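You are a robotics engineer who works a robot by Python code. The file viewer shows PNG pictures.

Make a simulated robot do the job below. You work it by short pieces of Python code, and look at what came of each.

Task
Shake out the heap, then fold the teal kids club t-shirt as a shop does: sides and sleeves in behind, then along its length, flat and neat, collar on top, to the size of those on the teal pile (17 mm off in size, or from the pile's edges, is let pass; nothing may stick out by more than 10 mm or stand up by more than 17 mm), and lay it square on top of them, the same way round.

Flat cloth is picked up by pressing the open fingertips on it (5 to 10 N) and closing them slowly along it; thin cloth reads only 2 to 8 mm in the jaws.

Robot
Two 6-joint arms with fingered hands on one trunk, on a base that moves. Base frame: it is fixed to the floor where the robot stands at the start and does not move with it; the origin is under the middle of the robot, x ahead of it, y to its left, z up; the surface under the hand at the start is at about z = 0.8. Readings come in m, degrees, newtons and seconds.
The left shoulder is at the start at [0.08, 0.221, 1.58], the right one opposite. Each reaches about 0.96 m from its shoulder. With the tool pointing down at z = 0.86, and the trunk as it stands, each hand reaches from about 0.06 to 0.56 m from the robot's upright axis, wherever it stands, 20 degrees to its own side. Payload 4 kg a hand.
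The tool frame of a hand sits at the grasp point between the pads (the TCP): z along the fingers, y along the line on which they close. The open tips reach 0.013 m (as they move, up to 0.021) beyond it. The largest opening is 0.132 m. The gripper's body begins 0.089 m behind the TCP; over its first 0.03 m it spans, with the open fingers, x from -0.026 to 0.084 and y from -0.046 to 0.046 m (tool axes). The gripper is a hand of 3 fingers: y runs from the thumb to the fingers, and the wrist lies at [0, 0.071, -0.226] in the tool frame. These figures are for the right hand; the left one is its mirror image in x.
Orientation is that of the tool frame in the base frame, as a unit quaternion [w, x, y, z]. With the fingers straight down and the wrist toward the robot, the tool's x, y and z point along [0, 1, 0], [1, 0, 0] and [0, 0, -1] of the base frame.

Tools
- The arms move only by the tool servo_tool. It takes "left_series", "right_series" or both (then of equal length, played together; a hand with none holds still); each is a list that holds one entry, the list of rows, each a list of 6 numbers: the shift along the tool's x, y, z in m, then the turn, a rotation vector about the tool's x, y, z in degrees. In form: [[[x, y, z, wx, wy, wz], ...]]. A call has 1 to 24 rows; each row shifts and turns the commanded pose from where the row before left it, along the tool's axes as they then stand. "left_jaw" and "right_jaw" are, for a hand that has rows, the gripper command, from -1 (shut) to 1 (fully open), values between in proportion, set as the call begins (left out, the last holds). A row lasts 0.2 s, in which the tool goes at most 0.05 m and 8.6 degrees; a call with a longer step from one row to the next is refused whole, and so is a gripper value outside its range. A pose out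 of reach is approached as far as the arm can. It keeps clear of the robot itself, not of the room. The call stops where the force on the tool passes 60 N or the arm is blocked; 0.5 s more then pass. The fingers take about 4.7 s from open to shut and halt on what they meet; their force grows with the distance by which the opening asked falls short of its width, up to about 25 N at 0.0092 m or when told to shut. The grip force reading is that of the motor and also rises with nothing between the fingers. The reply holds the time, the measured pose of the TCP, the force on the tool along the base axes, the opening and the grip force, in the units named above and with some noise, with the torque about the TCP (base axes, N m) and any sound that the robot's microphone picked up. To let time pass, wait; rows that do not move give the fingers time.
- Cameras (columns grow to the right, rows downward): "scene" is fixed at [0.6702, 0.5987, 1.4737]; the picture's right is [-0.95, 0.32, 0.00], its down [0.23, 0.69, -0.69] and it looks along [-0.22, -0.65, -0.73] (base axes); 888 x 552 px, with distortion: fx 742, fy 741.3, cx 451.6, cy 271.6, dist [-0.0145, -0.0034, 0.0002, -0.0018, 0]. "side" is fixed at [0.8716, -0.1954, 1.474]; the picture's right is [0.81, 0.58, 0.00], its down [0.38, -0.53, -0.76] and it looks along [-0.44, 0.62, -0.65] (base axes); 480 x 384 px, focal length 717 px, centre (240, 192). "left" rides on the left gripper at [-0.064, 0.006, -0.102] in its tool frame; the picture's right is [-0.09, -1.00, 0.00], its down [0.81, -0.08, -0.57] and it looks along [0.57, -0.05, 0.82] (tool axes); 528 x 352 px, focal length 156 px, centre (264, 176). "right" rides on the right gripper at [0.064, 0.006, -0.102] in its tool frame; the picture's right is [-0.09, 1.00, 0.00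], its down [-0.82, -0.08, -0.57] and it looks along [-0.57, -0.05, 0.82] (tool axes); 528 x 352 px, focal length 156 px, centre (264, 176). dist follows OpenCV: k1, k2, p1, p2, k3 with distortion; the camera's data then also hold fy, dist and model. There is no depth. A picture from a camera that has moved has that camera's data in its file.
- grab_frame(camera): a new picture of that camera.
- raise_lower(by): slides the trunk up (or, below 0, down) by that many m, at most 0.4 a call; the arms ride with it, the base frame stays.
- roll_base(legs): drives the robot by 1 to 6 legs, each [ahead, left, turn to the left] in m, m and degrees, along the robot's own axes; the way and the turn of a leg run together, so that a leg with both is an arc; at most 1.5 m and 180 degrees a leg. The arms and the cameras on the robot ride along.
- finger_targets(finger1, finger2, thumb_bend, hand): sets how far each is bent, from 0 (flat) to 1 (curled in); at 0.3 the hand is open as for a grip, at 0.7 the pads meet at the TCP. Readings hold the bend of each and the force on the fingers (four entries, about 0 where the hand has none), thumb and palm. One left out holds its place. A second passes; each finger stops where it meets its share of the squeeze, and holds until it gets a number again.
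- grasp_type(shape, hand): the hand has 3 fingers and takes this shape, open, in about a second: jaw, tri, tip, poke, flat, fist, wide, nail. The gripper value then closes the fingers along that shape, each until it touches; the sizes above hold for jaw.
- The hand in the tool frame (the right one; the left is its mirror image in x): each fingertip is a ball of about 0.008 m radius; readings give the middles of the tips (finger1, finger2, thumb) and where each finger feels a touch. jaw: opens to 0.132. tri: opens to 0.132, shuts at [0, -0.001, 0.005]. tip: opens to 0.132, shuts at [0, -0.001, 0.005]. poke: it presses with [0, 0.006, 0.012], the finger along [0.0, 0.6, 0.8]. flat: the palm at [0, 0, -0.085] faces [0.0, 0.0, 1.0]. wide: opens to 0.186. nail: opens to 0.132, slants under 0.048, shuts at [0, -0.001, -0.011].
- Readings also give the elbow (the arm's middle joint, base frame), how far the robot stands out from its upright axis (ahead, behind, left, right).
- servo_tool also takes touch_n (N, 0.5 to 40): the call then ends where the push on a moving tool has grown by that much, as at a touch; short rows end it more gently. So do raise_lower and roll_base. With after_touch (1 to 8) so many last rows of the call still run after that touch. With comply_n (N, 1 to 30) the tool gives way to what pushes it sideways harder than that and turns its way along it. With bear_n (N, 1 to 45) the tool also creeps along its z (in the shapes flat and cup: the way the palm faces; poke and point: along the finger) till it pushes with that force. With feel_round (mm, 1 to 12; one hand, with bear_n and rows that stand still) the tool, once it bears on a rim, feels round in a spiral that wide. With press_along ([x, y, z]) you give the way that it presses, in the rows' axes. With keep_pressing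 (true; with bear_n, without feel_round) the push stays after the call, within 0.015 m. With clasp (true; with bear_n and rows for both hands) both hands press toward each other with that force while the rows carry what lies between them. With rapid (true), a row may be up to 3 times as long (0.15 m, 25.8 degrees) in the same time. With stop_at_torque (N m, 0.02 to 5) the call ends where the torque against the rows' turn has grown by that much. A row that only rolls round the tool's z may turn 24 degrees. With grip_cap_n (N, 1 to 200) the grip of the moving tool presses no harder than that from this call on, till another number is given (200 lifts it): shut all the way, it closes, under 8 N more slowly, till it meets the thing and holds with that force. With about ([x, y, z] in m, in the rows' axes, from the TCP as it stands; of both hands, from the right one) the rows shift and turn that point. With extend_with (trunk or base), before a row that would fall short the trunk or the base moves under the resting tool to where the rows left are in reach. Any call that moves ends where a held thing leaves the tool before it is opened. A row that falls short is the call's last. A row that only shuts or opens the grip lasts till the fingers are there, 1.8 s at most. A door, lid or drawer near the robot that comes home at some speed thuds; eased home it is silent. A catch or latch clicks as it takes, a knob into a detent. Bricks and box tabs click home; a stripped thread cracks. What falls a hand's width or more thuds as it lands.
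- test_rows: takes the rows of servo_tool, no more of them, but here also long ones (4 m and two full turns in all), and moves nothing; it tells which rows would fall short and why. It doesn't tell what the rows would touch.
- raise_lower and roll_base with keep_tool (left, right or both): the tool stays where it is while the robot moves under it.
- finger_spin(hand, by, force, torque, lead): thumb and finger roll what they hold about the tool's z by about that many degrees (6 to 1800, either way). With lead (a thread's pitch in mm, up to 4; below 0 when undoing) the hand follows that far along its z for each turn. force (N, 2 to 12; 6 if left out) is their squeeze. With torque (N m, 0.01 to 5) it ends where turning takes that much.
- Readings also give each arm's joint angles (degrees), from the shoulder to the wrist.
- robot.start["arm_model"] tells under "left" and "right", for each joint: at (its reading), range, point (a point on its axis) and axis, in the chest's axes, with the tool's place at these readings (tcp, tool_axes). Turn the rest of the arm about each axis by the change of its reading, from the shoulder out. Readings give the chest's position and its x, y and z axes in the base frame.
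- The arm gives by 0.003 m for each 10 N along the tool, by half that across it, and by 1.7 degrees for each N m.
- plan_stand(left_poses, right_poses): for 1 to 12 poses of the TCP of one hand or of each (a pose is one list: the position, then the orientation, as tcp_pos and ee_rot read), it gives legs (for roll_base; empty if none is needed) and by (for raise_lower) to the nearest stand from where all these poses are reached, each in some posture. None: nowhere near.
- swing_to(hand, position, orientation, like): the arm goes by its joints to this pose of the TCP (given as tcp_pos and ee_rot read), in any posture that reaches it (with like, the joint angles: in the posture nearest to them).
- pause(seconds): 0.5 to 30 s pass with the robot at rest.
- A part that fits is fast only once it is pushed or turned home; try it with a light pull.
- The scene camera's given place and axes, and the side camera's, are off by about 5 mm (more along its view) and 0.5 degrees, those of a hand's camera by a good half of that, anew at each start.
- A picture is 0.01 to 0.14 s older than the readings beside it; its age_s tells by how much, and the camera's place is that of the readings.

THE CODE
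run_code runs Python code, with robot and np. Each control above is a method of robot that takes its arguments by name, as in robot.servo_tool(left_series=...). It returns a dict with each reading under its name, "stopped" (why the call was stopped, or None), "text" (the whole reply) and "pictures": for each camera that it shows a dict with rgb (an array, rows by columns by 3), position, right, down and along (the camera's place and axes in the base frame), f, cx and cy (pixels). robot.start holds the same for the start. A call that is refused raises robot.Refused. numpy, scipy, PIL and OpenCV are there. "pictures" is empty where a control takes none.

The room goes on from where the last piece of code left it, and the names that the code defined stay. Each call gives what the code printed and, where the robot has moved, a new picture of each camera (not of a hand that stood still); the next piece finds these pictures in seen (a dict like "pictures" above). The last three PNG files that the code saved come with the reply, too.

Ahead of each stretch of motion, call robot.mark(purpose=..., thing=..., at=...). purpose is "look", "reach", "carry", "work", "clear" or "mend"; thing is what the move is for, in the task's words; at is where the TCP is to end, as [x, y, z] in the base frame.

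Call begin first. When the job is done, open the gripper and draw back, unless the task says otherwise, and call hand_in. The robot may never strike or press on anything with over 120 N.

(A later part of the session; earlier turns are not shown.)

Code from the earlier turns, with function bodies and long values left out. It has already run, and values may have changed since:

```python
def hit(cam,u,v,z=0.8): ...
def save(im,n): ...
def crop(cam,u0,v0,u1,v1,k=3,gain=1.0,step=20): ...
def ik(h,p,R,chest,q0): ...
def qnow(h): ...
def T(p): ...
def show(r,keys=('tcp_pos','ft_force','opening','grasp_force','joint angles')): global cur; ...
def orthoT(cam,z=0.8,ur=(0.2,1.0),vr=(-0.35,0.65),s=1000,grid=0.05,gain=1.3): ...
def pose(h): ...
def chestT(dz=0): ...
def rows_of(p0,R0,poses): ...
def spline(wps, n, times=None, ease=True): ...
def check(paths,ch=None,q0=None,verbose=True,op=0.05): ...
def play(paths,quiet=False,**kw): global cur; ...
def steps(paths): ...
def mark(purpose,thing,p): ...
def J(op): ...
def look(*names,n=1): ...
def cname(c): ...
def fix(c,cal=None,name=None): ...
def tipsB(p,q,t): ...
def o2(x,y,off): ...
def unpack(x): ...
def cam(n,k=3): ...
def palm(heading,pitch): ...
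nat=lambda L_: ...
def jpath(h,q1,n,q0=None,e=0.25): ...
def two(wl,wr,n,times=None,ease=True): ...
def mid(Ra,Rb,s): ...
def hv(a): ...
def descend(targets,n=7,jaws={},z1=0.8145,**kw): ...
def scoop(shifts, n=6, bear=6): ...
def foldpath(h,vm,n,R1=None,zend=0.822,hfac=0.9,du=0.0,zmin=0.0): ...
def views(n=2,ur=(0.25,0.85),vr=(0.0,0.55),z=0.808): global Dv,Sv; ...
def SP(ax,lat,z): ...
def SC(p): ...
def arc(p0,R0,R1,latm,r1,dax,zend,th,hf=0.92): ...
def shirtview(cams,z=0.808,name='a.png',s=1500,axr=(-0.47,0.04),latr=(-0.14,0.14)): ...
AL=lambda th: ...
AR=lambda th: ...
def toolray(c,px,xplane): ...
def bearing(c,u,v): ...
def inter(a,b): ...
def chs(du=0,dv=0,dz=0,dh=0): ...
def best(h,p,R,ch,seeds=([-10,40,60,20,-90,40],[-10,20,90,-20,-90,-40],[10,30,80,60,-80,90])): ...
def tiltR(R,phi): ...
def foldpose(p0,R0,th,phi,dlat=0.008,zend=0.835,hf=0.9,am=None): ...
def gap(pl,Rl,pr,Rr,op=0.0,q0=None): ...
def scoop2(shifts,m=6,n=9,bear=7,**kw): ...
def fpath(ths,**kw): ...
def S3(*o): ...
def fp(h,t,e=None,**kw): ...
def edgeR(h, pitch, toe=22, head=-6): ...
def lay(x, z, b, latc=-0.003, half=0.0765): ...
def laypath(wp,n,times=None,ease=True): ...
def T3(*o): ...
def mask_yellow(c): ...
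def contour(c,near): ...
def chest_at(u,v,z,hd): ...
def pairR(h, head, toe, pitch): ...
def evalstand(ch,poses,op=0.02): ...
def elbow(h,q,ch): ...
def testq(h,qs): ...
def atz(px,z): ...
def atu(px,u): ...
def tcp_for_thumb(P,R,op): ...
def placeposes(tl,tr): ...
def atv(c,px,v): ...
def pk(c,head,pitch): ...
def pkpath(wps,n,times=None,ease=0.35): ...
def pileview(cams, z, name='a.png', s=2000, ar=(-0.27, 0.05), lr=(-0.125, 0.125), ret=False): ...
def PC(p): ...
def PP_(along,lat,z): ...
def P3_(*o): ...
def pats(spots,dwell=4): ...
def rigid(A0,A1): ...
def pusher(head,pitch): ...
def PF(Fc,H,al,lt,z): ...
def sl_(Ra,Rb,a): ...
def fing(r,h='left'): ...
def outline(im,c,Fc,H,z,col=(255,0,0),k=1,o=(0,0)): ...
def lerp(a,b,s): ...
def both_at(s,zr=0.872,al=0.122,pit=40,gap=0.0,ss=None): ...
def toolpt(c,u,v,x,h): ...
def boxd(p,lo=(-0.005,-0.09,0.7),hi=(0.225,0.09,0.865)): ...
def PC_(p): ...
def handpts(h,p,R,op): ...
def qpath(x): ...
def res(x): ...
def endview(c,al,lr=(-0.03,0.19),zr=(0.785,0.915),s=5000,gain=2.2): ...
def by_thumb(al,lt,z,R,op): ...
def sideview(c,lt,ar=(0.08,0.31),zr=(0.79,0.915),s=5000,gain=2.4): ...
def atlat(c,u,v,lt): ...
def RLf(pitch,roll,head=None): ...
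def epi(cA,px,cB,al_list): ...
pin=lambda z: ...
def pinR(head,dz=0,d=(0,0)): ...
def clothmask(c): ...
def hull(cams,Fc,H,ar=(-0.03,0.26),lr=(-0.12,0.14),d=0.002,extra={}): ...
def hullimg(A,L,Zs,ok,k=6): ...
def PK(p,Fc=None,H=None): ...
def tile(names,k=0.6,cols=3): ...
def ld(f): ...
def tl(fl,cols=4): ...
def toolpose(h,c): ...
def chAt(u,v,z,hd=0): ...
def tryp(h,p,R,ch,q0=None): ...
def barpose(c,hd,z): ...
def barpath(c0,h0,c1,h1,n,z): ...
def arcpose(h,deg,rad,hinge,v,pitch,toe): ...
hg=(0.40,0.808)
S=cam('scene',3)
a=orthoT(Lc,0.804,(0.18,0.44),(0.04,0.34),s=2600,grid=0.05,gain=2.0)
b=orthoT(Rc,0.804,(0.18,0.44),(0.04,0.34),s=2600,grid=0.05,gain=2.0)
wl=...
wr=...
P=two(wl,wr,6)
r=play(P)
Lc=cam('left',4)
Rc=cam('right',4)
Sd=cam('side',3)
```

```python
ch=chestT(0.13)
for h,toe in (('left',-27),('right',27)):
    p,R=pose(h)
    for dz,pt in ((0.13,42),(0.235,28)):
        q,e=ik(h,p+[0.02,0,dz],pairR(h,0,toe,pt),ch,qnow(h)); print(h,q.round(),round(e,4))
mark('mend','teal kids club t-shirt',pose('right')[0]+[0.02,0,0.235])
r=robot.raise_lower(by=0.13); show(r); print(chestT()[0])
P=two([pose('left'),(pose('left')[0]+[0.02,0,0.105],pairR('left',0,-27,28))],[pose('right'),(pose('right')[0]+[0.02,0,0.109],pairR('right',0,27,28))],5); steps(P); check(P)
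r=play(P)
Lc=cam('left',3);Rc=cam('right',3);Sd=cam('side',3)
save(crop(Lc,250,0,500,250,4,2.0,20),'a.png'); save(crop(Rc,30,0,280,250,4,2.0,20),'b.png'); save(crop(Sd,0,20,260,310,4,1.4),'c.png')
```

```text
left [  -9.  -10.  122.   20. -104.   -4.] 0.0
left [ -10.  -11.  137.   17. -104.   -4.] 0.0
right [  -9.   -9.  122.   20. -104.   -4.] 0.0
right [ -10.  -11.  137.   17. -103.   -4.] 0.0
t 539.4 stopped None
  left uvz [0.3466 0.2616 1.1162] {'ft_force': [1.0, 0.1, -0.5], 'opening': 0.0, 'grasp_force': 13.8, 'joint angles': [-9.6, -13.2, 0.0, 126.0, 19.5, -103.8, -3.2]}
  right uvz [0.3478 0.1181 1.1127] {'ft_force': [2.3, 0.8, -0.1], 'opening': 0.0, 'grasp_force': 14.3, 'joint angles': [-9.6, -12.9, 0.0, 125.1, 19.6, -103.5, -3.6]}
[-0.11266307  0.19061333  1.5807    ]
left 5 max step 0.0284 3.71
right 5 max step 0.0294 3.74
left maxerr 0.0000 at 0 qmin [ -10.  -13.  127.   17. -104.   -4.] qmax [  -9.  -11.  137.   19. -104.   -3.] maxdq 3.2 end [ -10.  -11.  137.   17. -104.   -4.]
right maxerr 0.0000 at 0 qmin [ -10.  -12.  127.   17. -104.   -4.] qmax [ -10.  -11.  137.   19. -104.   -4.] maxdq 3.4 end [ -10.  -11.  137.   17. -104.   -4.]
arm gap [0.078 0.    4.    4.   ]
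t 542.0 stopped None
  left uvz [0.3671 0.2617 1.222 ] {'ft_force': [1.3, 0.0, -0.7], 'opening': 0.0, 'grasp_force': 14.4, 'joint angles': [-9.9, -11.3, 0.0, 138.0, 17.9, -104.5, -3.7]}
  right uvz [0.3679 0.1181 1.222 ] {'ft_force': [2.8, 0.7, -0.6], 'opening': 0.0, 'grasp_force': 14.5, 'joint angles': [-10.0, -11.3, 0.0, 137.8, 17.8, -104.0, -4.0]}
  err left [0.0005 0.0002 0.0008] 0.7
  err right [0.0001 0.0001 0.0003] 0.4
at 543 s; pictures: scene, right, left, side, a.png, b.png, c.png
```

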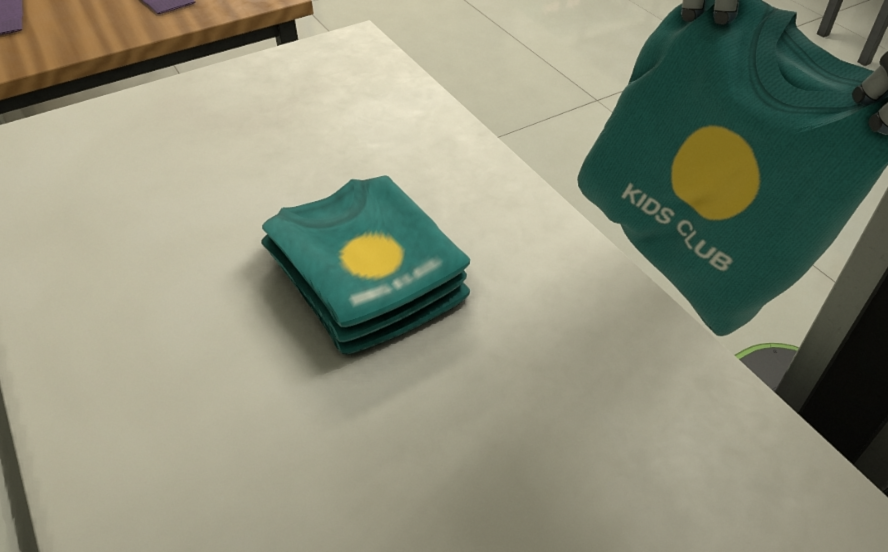

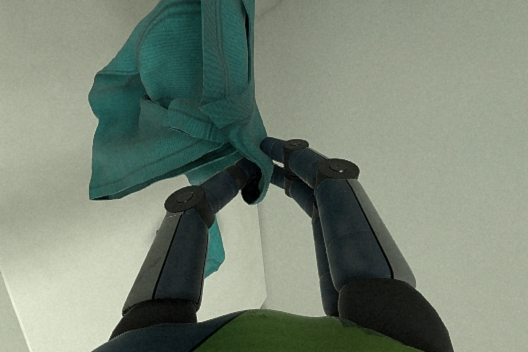

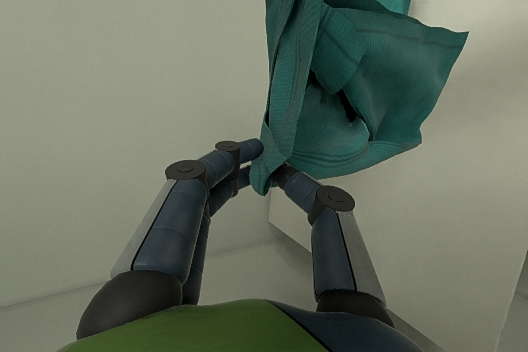

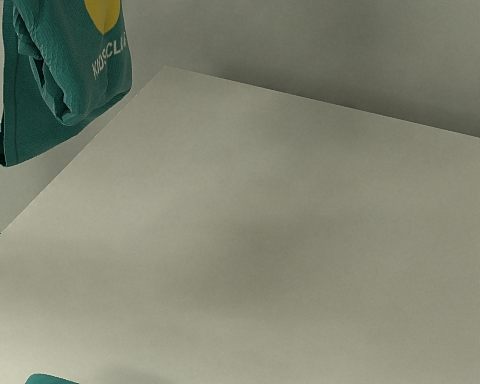

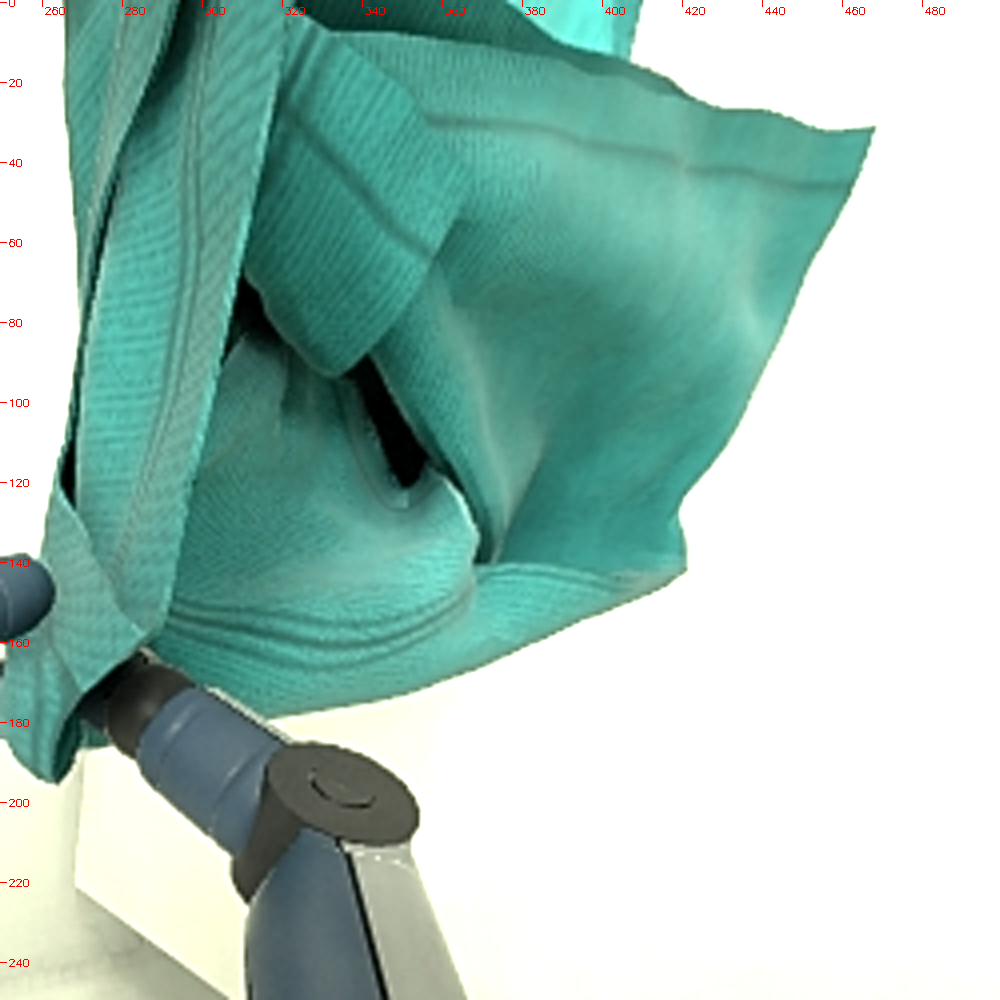

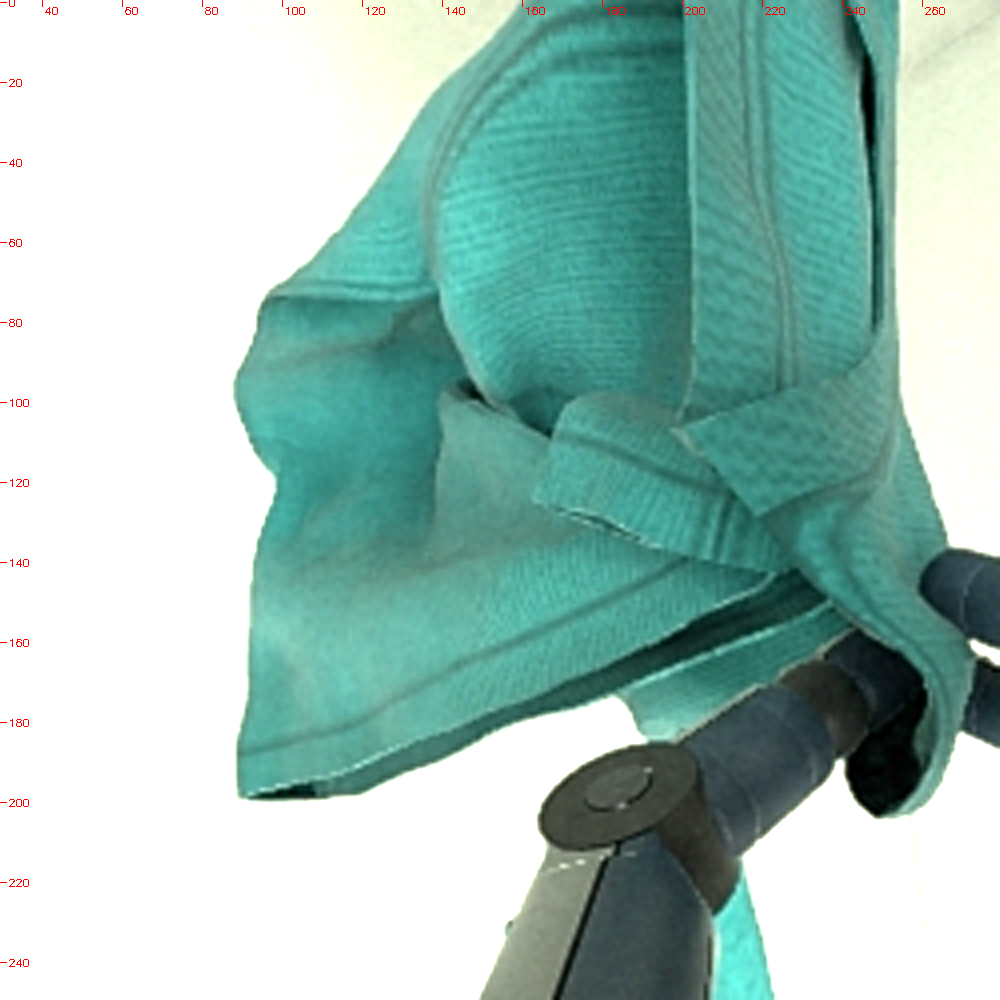

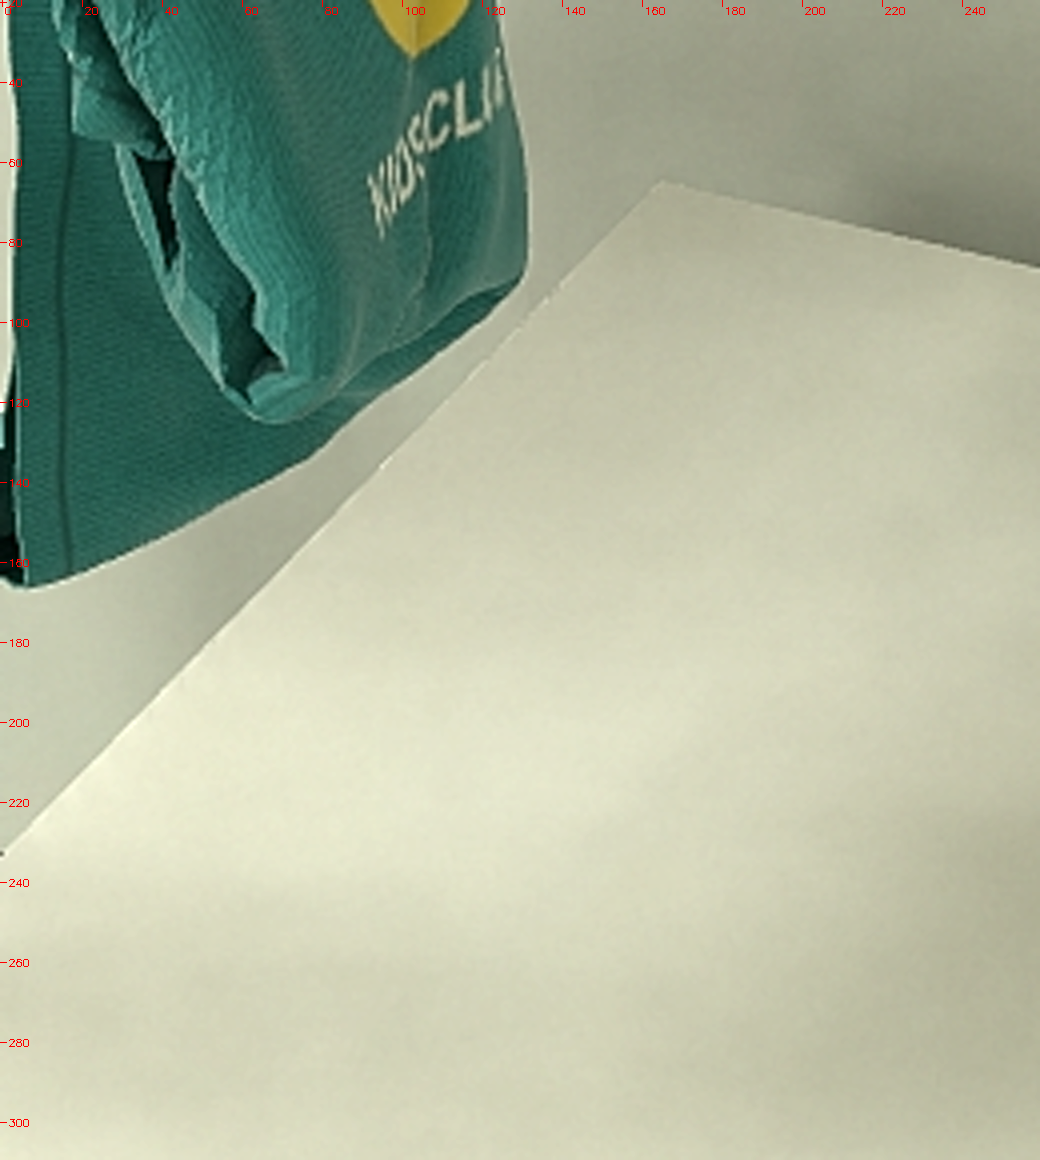

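```python
pl,Rl=pose('left'); pr,Rr=pose('right')
d=np.array([0.09,0,-0.10]); offs=[d,d,0*d,0*d,d,d,0*d,0*d,d,0*d,d,0*d,0*d]
P={'left':[(pl+o,Rl) for o in offs],'right':[(pr+o,Rr) for o in offs]}; steps(P); check(P)
mark('mend','teal kids club t-shirt',pr)
r=play(P,rapid=True,grip_cap_n=200,left_jaw=-1,right_jaw=-1)
Lc=cam('left',3);Rc=cam('right',3);Sd=cam('side',3)
save(crop(Lc,250,0,500,250,4,2.0,20),'a.png'); save(crop(Rc,30,0,280,250,4,2.0,20),'b.png'); save(crop(Sd,0,0,260,290,4,1.4),'c.png')
```

```text
left 13 max step 0.1345 0.0
right 13 max step 0.1345 0.0
left maxerr 0.0000 at 0 qmin [  -9.  -11.  112.   18. -105.  -12.] qmax [ -7.  -3. 137.  18. -88.  -4.] maxdq 26.3 end [  -9.  -11.  137.   18. -105.   -4.]
right maxerr 0.0000 at 0 qmin [ -10.  -11.  112.   18. -104.  -12.] qmax [ -8.  -3. 137.  18. -88.  -4.] maxdq 26.3 end [ -10.  -11.  137.   18. -104.   -4.]
arm gap [0.08 6.   4.   4.  ]
t 548.1 stopped None
  left uvz [0.3613 0.2624 1.2246] {'ft_force': [1.2, -0.7, -1.1], 'opening': 0.0, 'grasp_force': 25.0, 'joint angles': [-10.1, -12.1, 0.0, 139.2, 17.7, -104.6, -3.4]}
  right uvz [0.362  0.118  1.2241] {'ft_force': [2.7, 0.7, -0.6], 'opening': 0.0, 'grasp_force': 24.6, 'joint angles': [-10.5, -11.9, 0.0, 138.9, 17.4, -104.4, -3.4]}
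  err left [-0.0058  0.0006  0.0026] 0.4
  err right [-0.0059 -0.0002  0.0021] 0.3
at 551 s; pictures: scene, right, left, side, a.png, b.png, c.png
```

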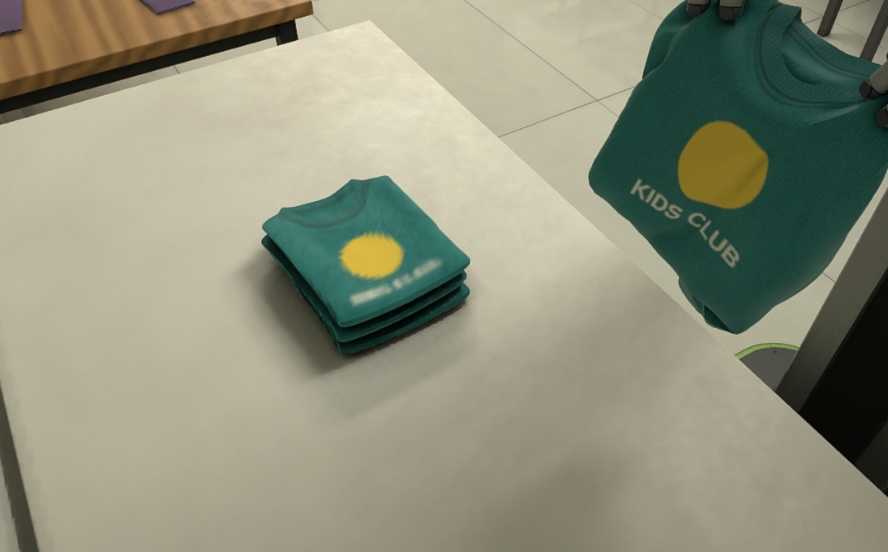

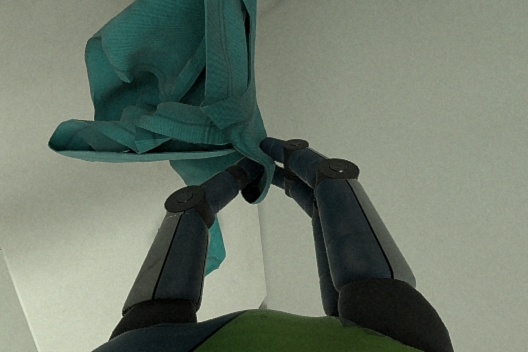

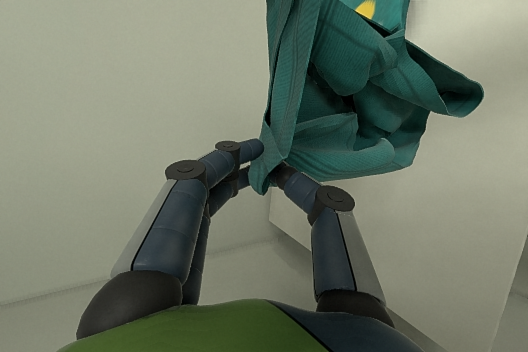

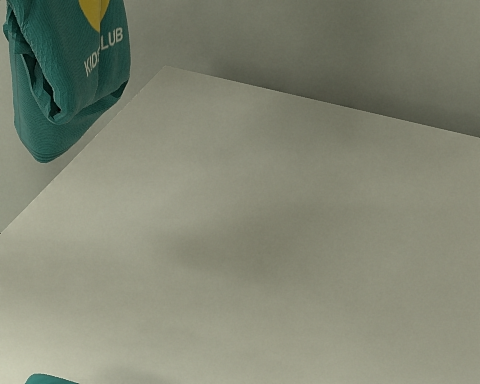

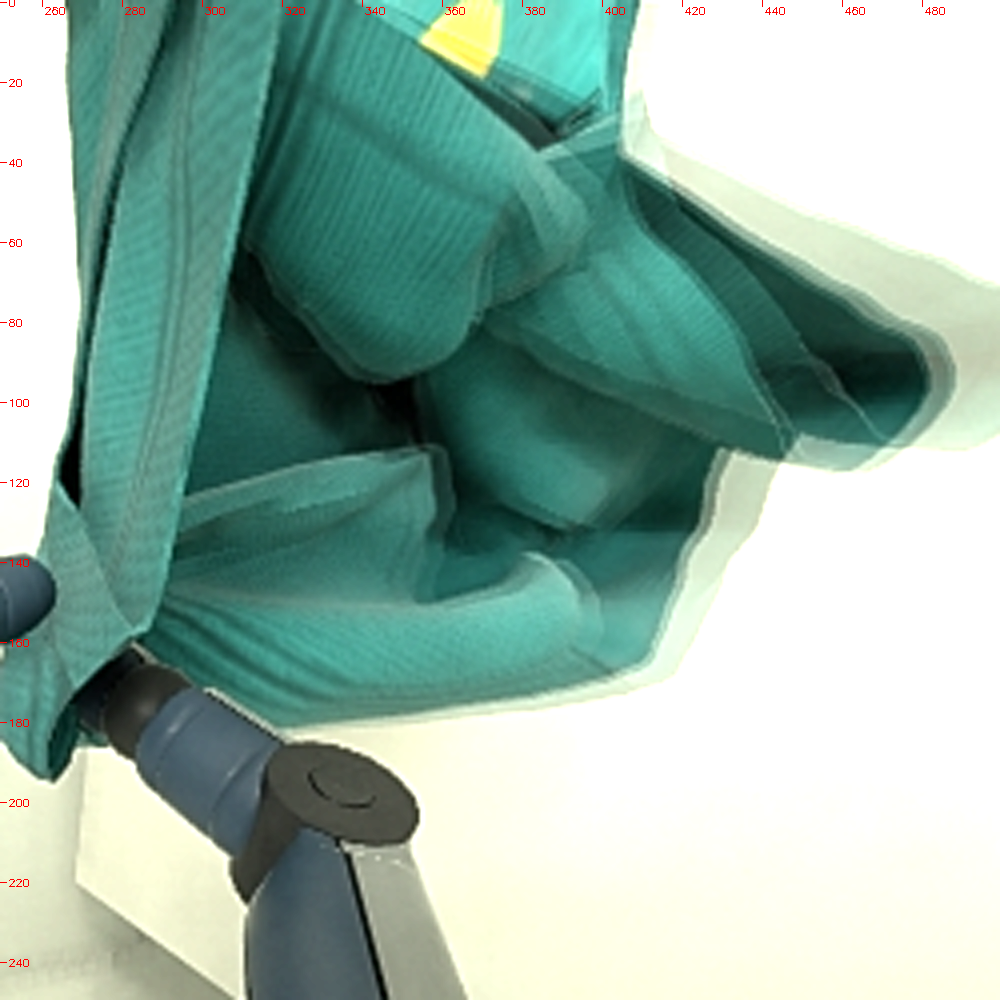

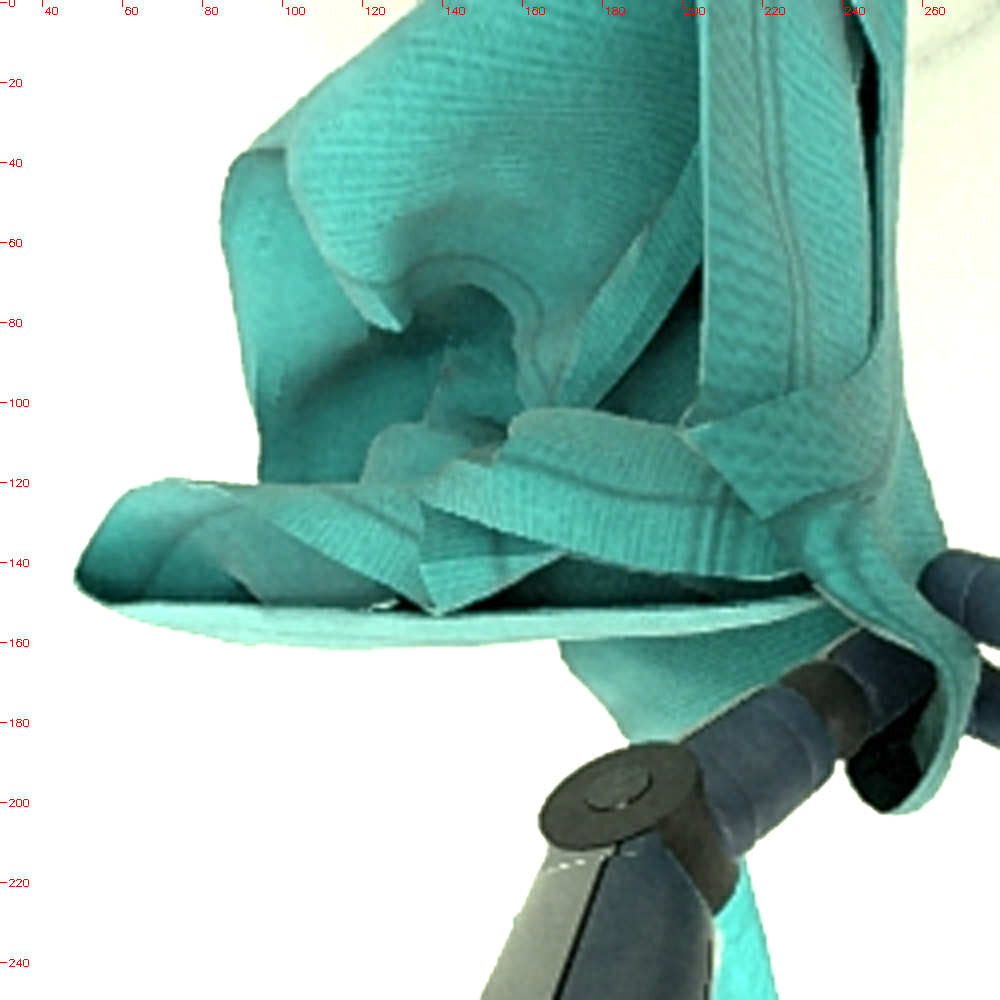

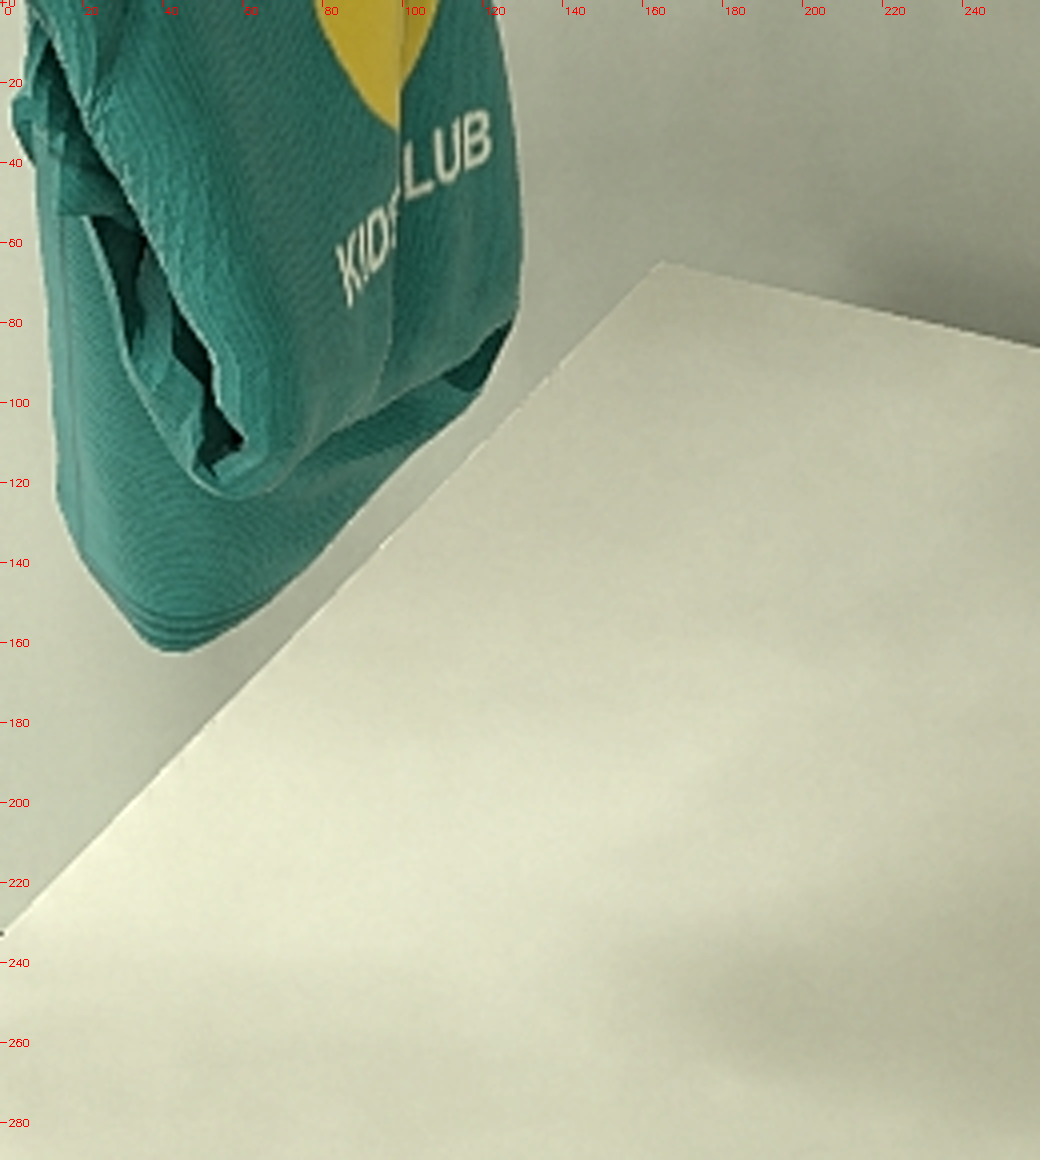

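```python
mark('mend','teal kids club t-shirt',(0.665,0.118,0.83))
r=robot.raise_lower(by=-0.13); show(r)
wl=[pose('left'),(np.array([0.375,0.262,1.02]),pairR('left',0,-27,36)),(np.array([0.425,0.262,0.955]),pairR('left',0,-27,48))]
wr=[pose('right'),(np.array([0.375,0.118,1.02]),pairR('right',0,27,36)),(np.array([0.425,0.118,0.955]),pairR('right',0,27,48))]
P=two(wl,wr,7); steps(P); check(P)
r=play(P,grip_cap_n=14)
c=chestT(); print(c)
r=robot.roll_base(legs=[[0.065-c[0][0],0,0]]); show(r); print(chestT())
```

```text
t 552.8 stopped None
  left uvz [0.3624 0.262  1.095 ] {'ft_force': [1.5, -0.4, -0.4], 'opening': 0.0, 'grasp_force': 24.6, 'joint angles': [-10.2, -11.9, 0.0, 139.1, 17.6, -104.7, -3.2]}
  right uvz [0.3631 0.1183 1.0944] {'ft_force': [2.3, 0.9, 0.1], 'opening': 0.0, 'grasp_force': 25.2, 'joint angles': [-10.6, -11.7, 0.0, 138.9, 17.4, -104.5, -3.3]}
left 7 max step 0.0282 4.0
right 7 max step 0.028 3.98
left maxerr 0.0000 at 3 qmin [ -10.  -12.  107.   18. -106.   -5.] qmax [  -7.    1.  136.   21. -102.   -4.] maxdq 6.1 end [  -7.    1.  107.   21. -106.   -5.]
right maxerr 0.0000 at 3 qmin [ -10.  -11.  107.   18. -106.   -4.] qmax [  -7.    1.  136.   21. -102.   -4.] maxdq 6.1 end [  -7.    1.  107.   21. -106.   -4.]
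arm gap [0.079 6.    4.    4.   ]
t 556.4 stopped None
  left uvz [0.4297 0.2618 0.9523] {'ft_force': [0.6, -0.4, 0.4], 'opening': 0.0, 'grasp_force': 13.5, 'joint angles': [-7.0, 1.1, 0.0, 107.5, 21.2, -105.9, -4.2]}
  right uvz [0.4312 0.1176 0.9533] {'ft_force': [2.1, 0.5, -0.2], 'opening': 0.0, 'grasp_force': 13.5, 'joint angles': [-7.1, 1.5, 0.0, 107.2, 21.0, -106.0, -4.9]}
  err left [ 0.0047 -0.0002 -0.0027] 0.4
  err right [ 0.0062 -0.0004 -0.0017] 0.4
(array([-0.11113355,  0.19058957,  1.451     ]), array([[ 0.99995283,  0.00298218,  0.00215824],
       [-0.00298218,  0.99995283,  0.00004493],
       [-0.0022    ,  0.        ,  1.        ]]))
t 559.0 stopped None
  left uvz [0.6016 0.2622 0.9529] {'ft_force': [1.1, -0.1, 0.2], 'opening': 0.0, 'grasp_force': 14.2, 'joint angles': [-7.0, 1.0, 0.0, 107.6, 21.2, -105.9, -4.2]}
  right uvz [0.6031 0.1181 0.9536] {'ft_force': [3.1, 0.7, -0.1], 'opening': 0.0, 'grasp_force': 14.3, 'joint angles': [-7.1, 1.4, 0.0, 107.3, 21.0, -106.0, -4.8]}
(array([0.06065888, 0.19017623, 1.451     ]), array([[ 1.00001886,  0.00125717,  0.00111742],
       [-0.00125717,  1.00001886, -0.00003697],
       [-0.0011    ,  0.        ,  1.        ]]))
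at 560 s; pictures: scene, right, left, side
```

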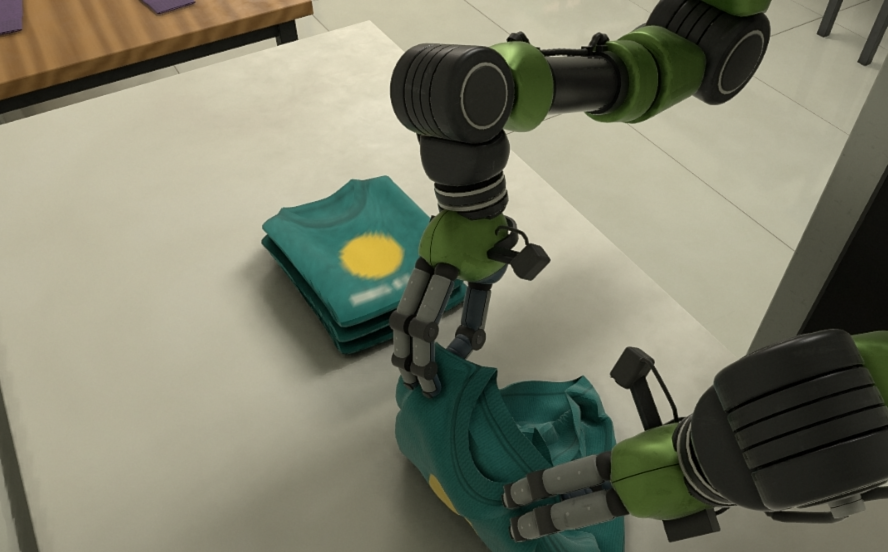

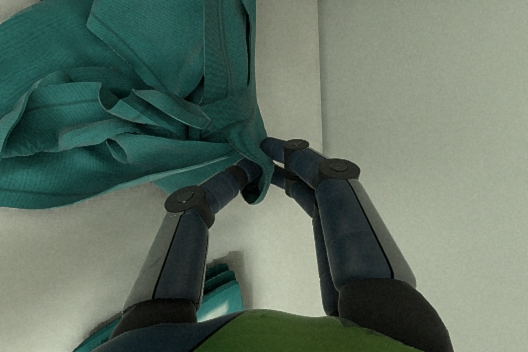

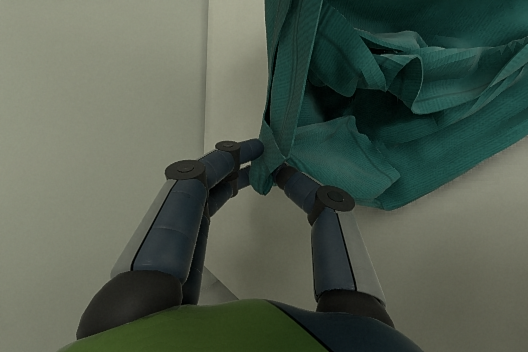

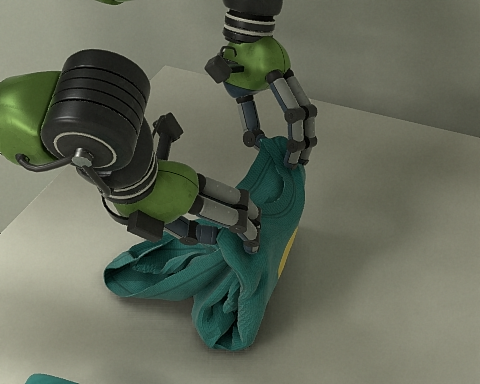

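```python
print(T(hit(cam('side',1),225,350,0.803)))
def ww(h,v,toe): return [pose(h)]+[(np.array([u,v,z]),pairR(h,0,toe,pt)) for u,z,pt in ((0.655,0.925,56),(0.70,0.872,65),(0.728,0.828,70))]
P=two(ww('left',0.262,-27),ww('right',0.118,27),9); steps(P); check(P)
t=robot.test_rows(**{h+'_series':[rows_of(*pose(h),P[h])] for h in P})['text']; print(t)
if 'short' not in t:
    mark('mend','teal kids club t-shirt',P['right'][-1][0])
    r=play(P)
```

```text
[0.6002758 0.0812591 0.803    ]
left 9 max step 0.0275 3.51
right 9 max step 0.0274 3.5
left maxerr 0.0000 at 2 qmin [  -6.    5.   17.   22. -108.  -15.] qmax [ -4.  47. 103.  23. -86.  -4.] maxdq 20.5 end [ -4.  47.  17.  22. -86. -15.]
right maxerr 0.0000 at 8 qmin [  -7.    5.   14.   21. -108.  -16.] qmax [ -5.  48. 103.  22. -85.  -5.] maxdq 22.2 end [ -5.  48.  14.  22. -85. -16.]
arm gap [0.078 0.    4.    4.   ]
every row is in reach
left fingertips at the last pose, as now bent (base frame): [[0.666, 0.398, 0.83], [0.665, 0.421, 0.821], [0.651, 0.407, 0.822]]
right fingertips at the last pose, as now bent (base frame): [[0.69, 0.283, 0.83], [0.698, 0.263, 0.82], [0.682, 0.27, 0.822]]
t 563.2 stopped None
  left uvz [0.7288 0.2619 0.8282] {'ft_force': [-0.1, -0.6, 1.1], 'opening': 0.0, 'grasp_force': 14.2, 'joint angles': [-4.5, 41.5, 0.0, 28.6, 22.1, -91.5, -13.0]}
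  right uvz [0.7291 0.1181 0.8269] {'ft_force': [1.6, 1.1, 2.4], 'opening': 0.0, 'grasp_force': 14.0, 'joint angles': [-4.5, 42.2, 0.0, 27.1, 22.2, -90.6, -13.5]}
  err left [ 0.0008 -0.0001  0.0002] 0.0
  err right [ 0.0011  0.0001 -0.0011] 0.2
at 563 s; pictures: scene, right, left, side
```

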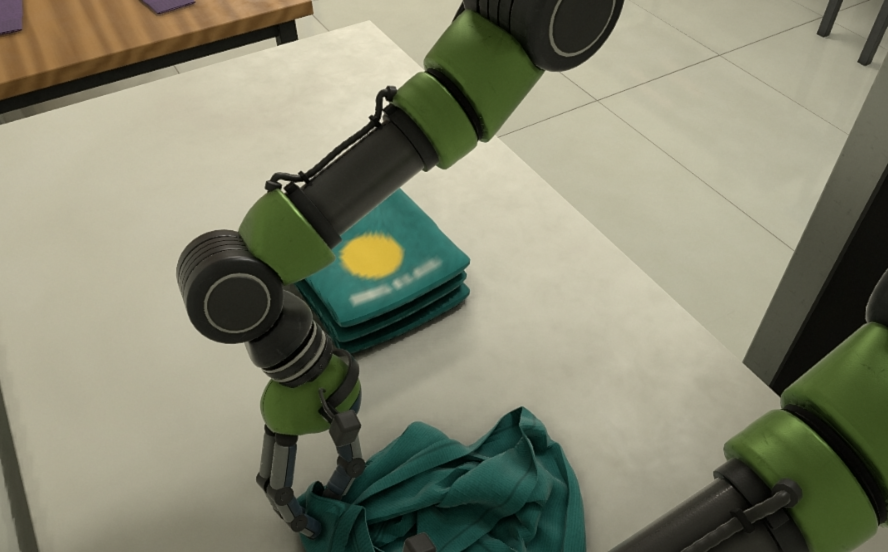

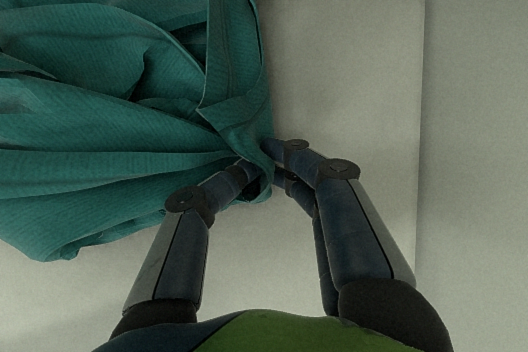

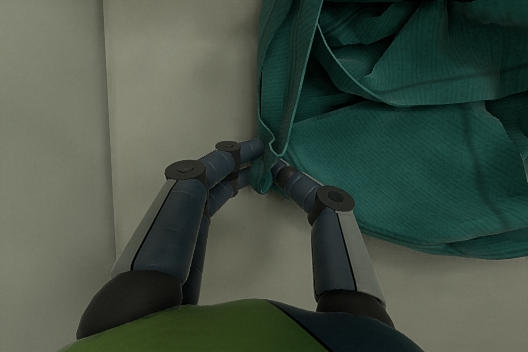

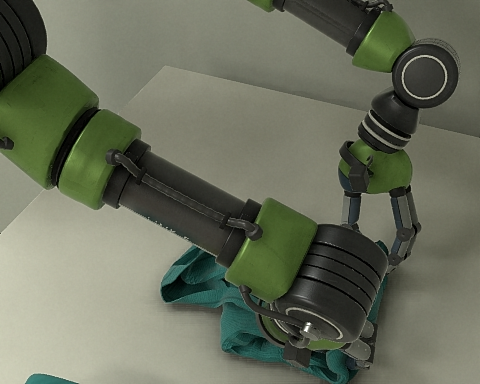

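```python
p,R=pose('right')
mark('mend','teal kids club t-shirt',(0.56,0.03,1.0))
path=[(p+[0.001*k,0,0.0005*k],R) for k in range(1,6)]+spline([(p+[0.005,0,0.0025],R),(p+[0.008,-0.004,0.05],R),(np.array([0.66,0.08,0.97]),pairR('right',0,27,60)),(np.array([0.52,0.06,1.0]),pairR('right',0,27,52))],10)
P={'right':path}; steps(P); check(P)
r=play(P,right_jaw=J(0.04))
S=cam('scene',3);Sd=cam('side',3);Lc=cam('left',3);Rc=cam('right',3)
save(crop(Sd,130,190,440,384,4,1.5),'a.png')
a=orthoT(Rc,0.815,(0.42,0.80),(0.02,0.38),s=2200,grid=0.05,gain=2.0); b=orthoT(Sd,0.815,(0.42,0.80),(0.02,0.38),s=2200,grid=0.05,gain=1.6)
save(np.hstack([a,b]),'b.png')
```

```text
right 15 max step 0.0458 3.33
right maxerr 0.0218 at 12 qmin [  -5.  -10.   12.   22. -115.  -16.] qmax [  2.  50. 126.  24. -84.  -5.] maxdq 18.3 end [   2.  -10.  126.   23. -115.   -8.]
arm gap [0.078 0.    4.    4.   ]
t 566.5 stopped None
  left uvz [0.7286 0.2618 0.8282] {'ft_force': [0.0, -0.3, 1.2], 'opening': 0.0, 'grasp_force': 14.3, 'joint angles': [-4.5, 41.3, 0.0, 29.0, 22.1, -91.7, -12.9]}
  right uvz [0.6974 0.0932 0.9428] {'ft_force': [2.0, 0.4, -0.1], 'opening': 0.0394, 'grasp_force': 0.0, 'joint angles': [-2.4, 23.7, 0.0, 78.1, 23.6, -115.5, -4.8]}
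  err right [ 0.1774  0.0332 -0.0572] 11.5
at 566 s; pictures: scene, right, side, a.png, b.png
```

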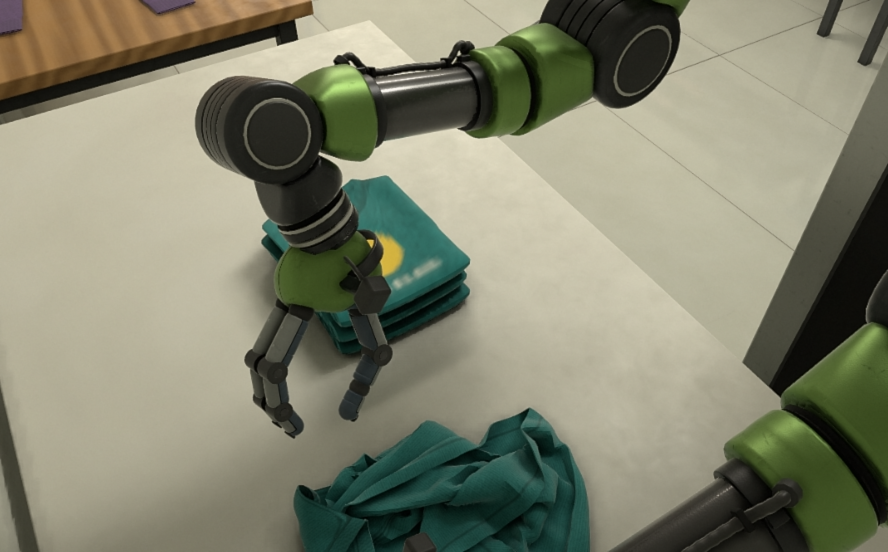

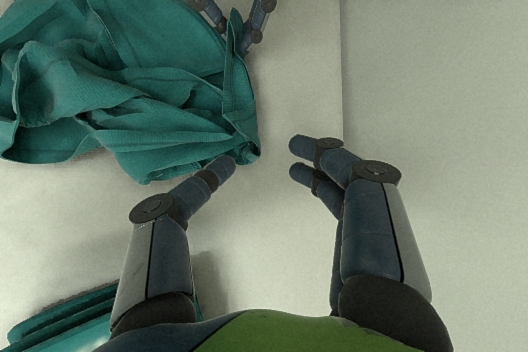

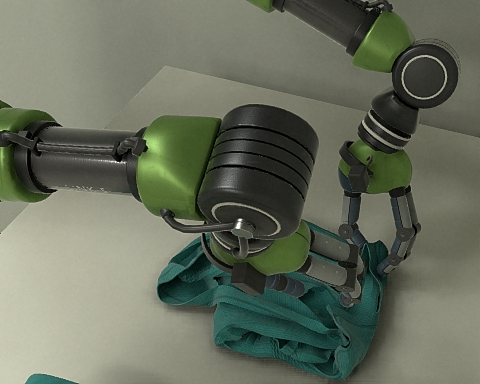

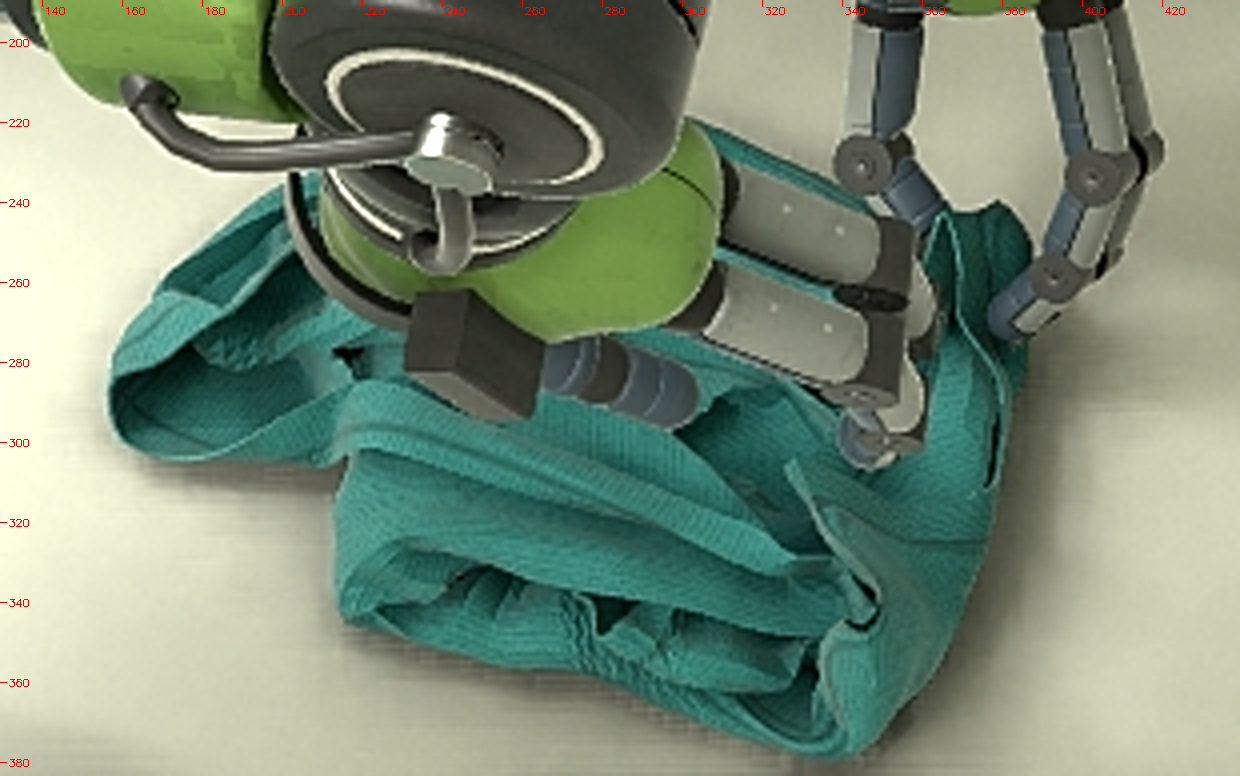

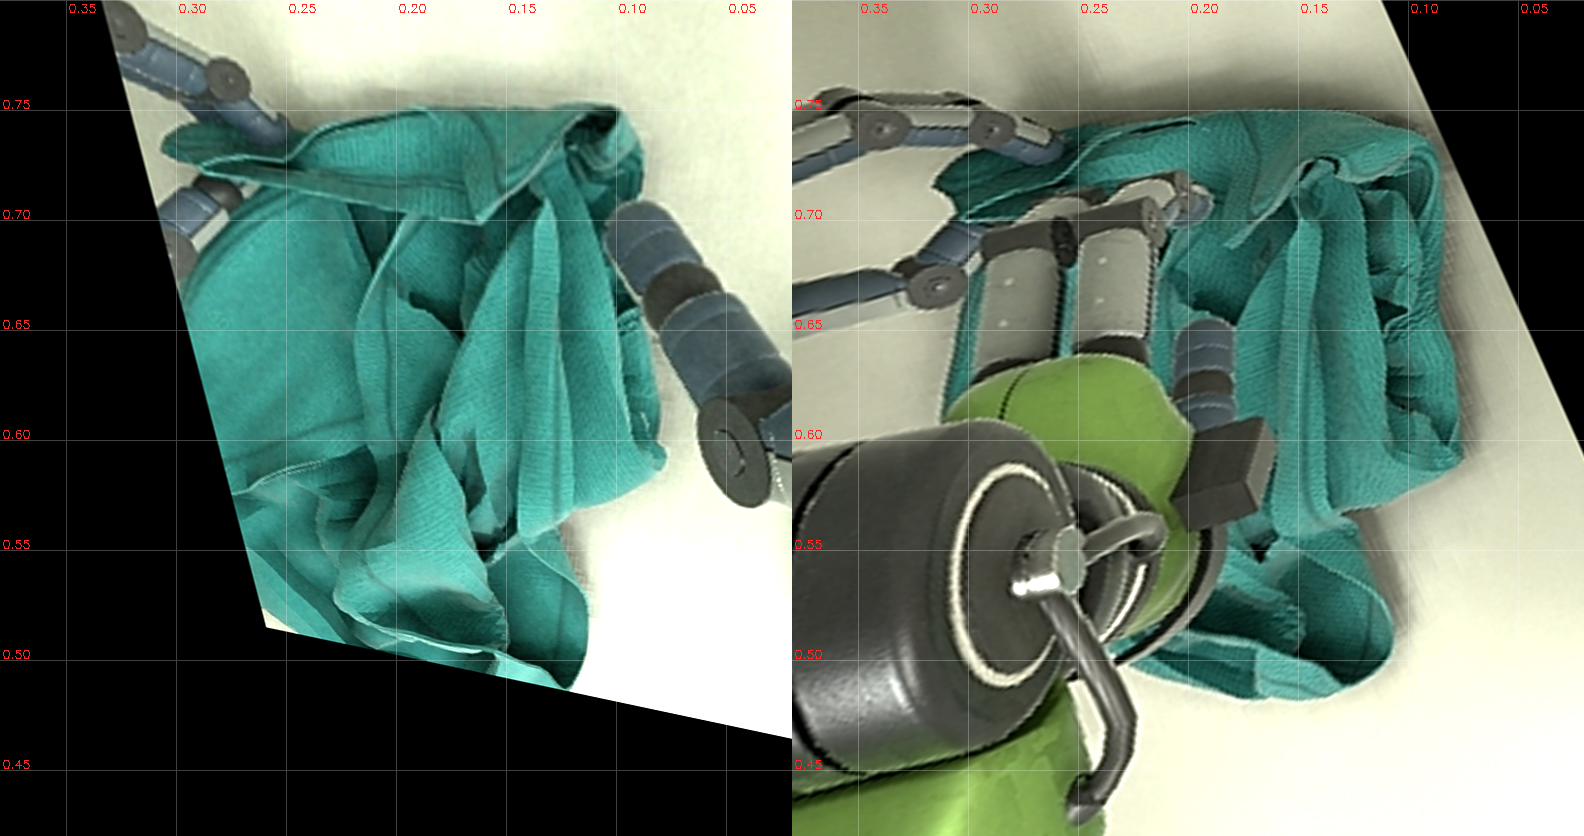

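```python
S=cam('scene',6);Lc=cam('left',5);Rc=cam('right',5)
save(crop(Rc,0,0,280,200,5,2.3,20),'a.png'); save(crop(S,280,390,610,552,5,1.7,20),'b.png'); save(crop(Lc,240,0,528,280,4,2.6,20),'c.png')
```

```text
at 566 s; pictures: a.png, b.png, c.png
```

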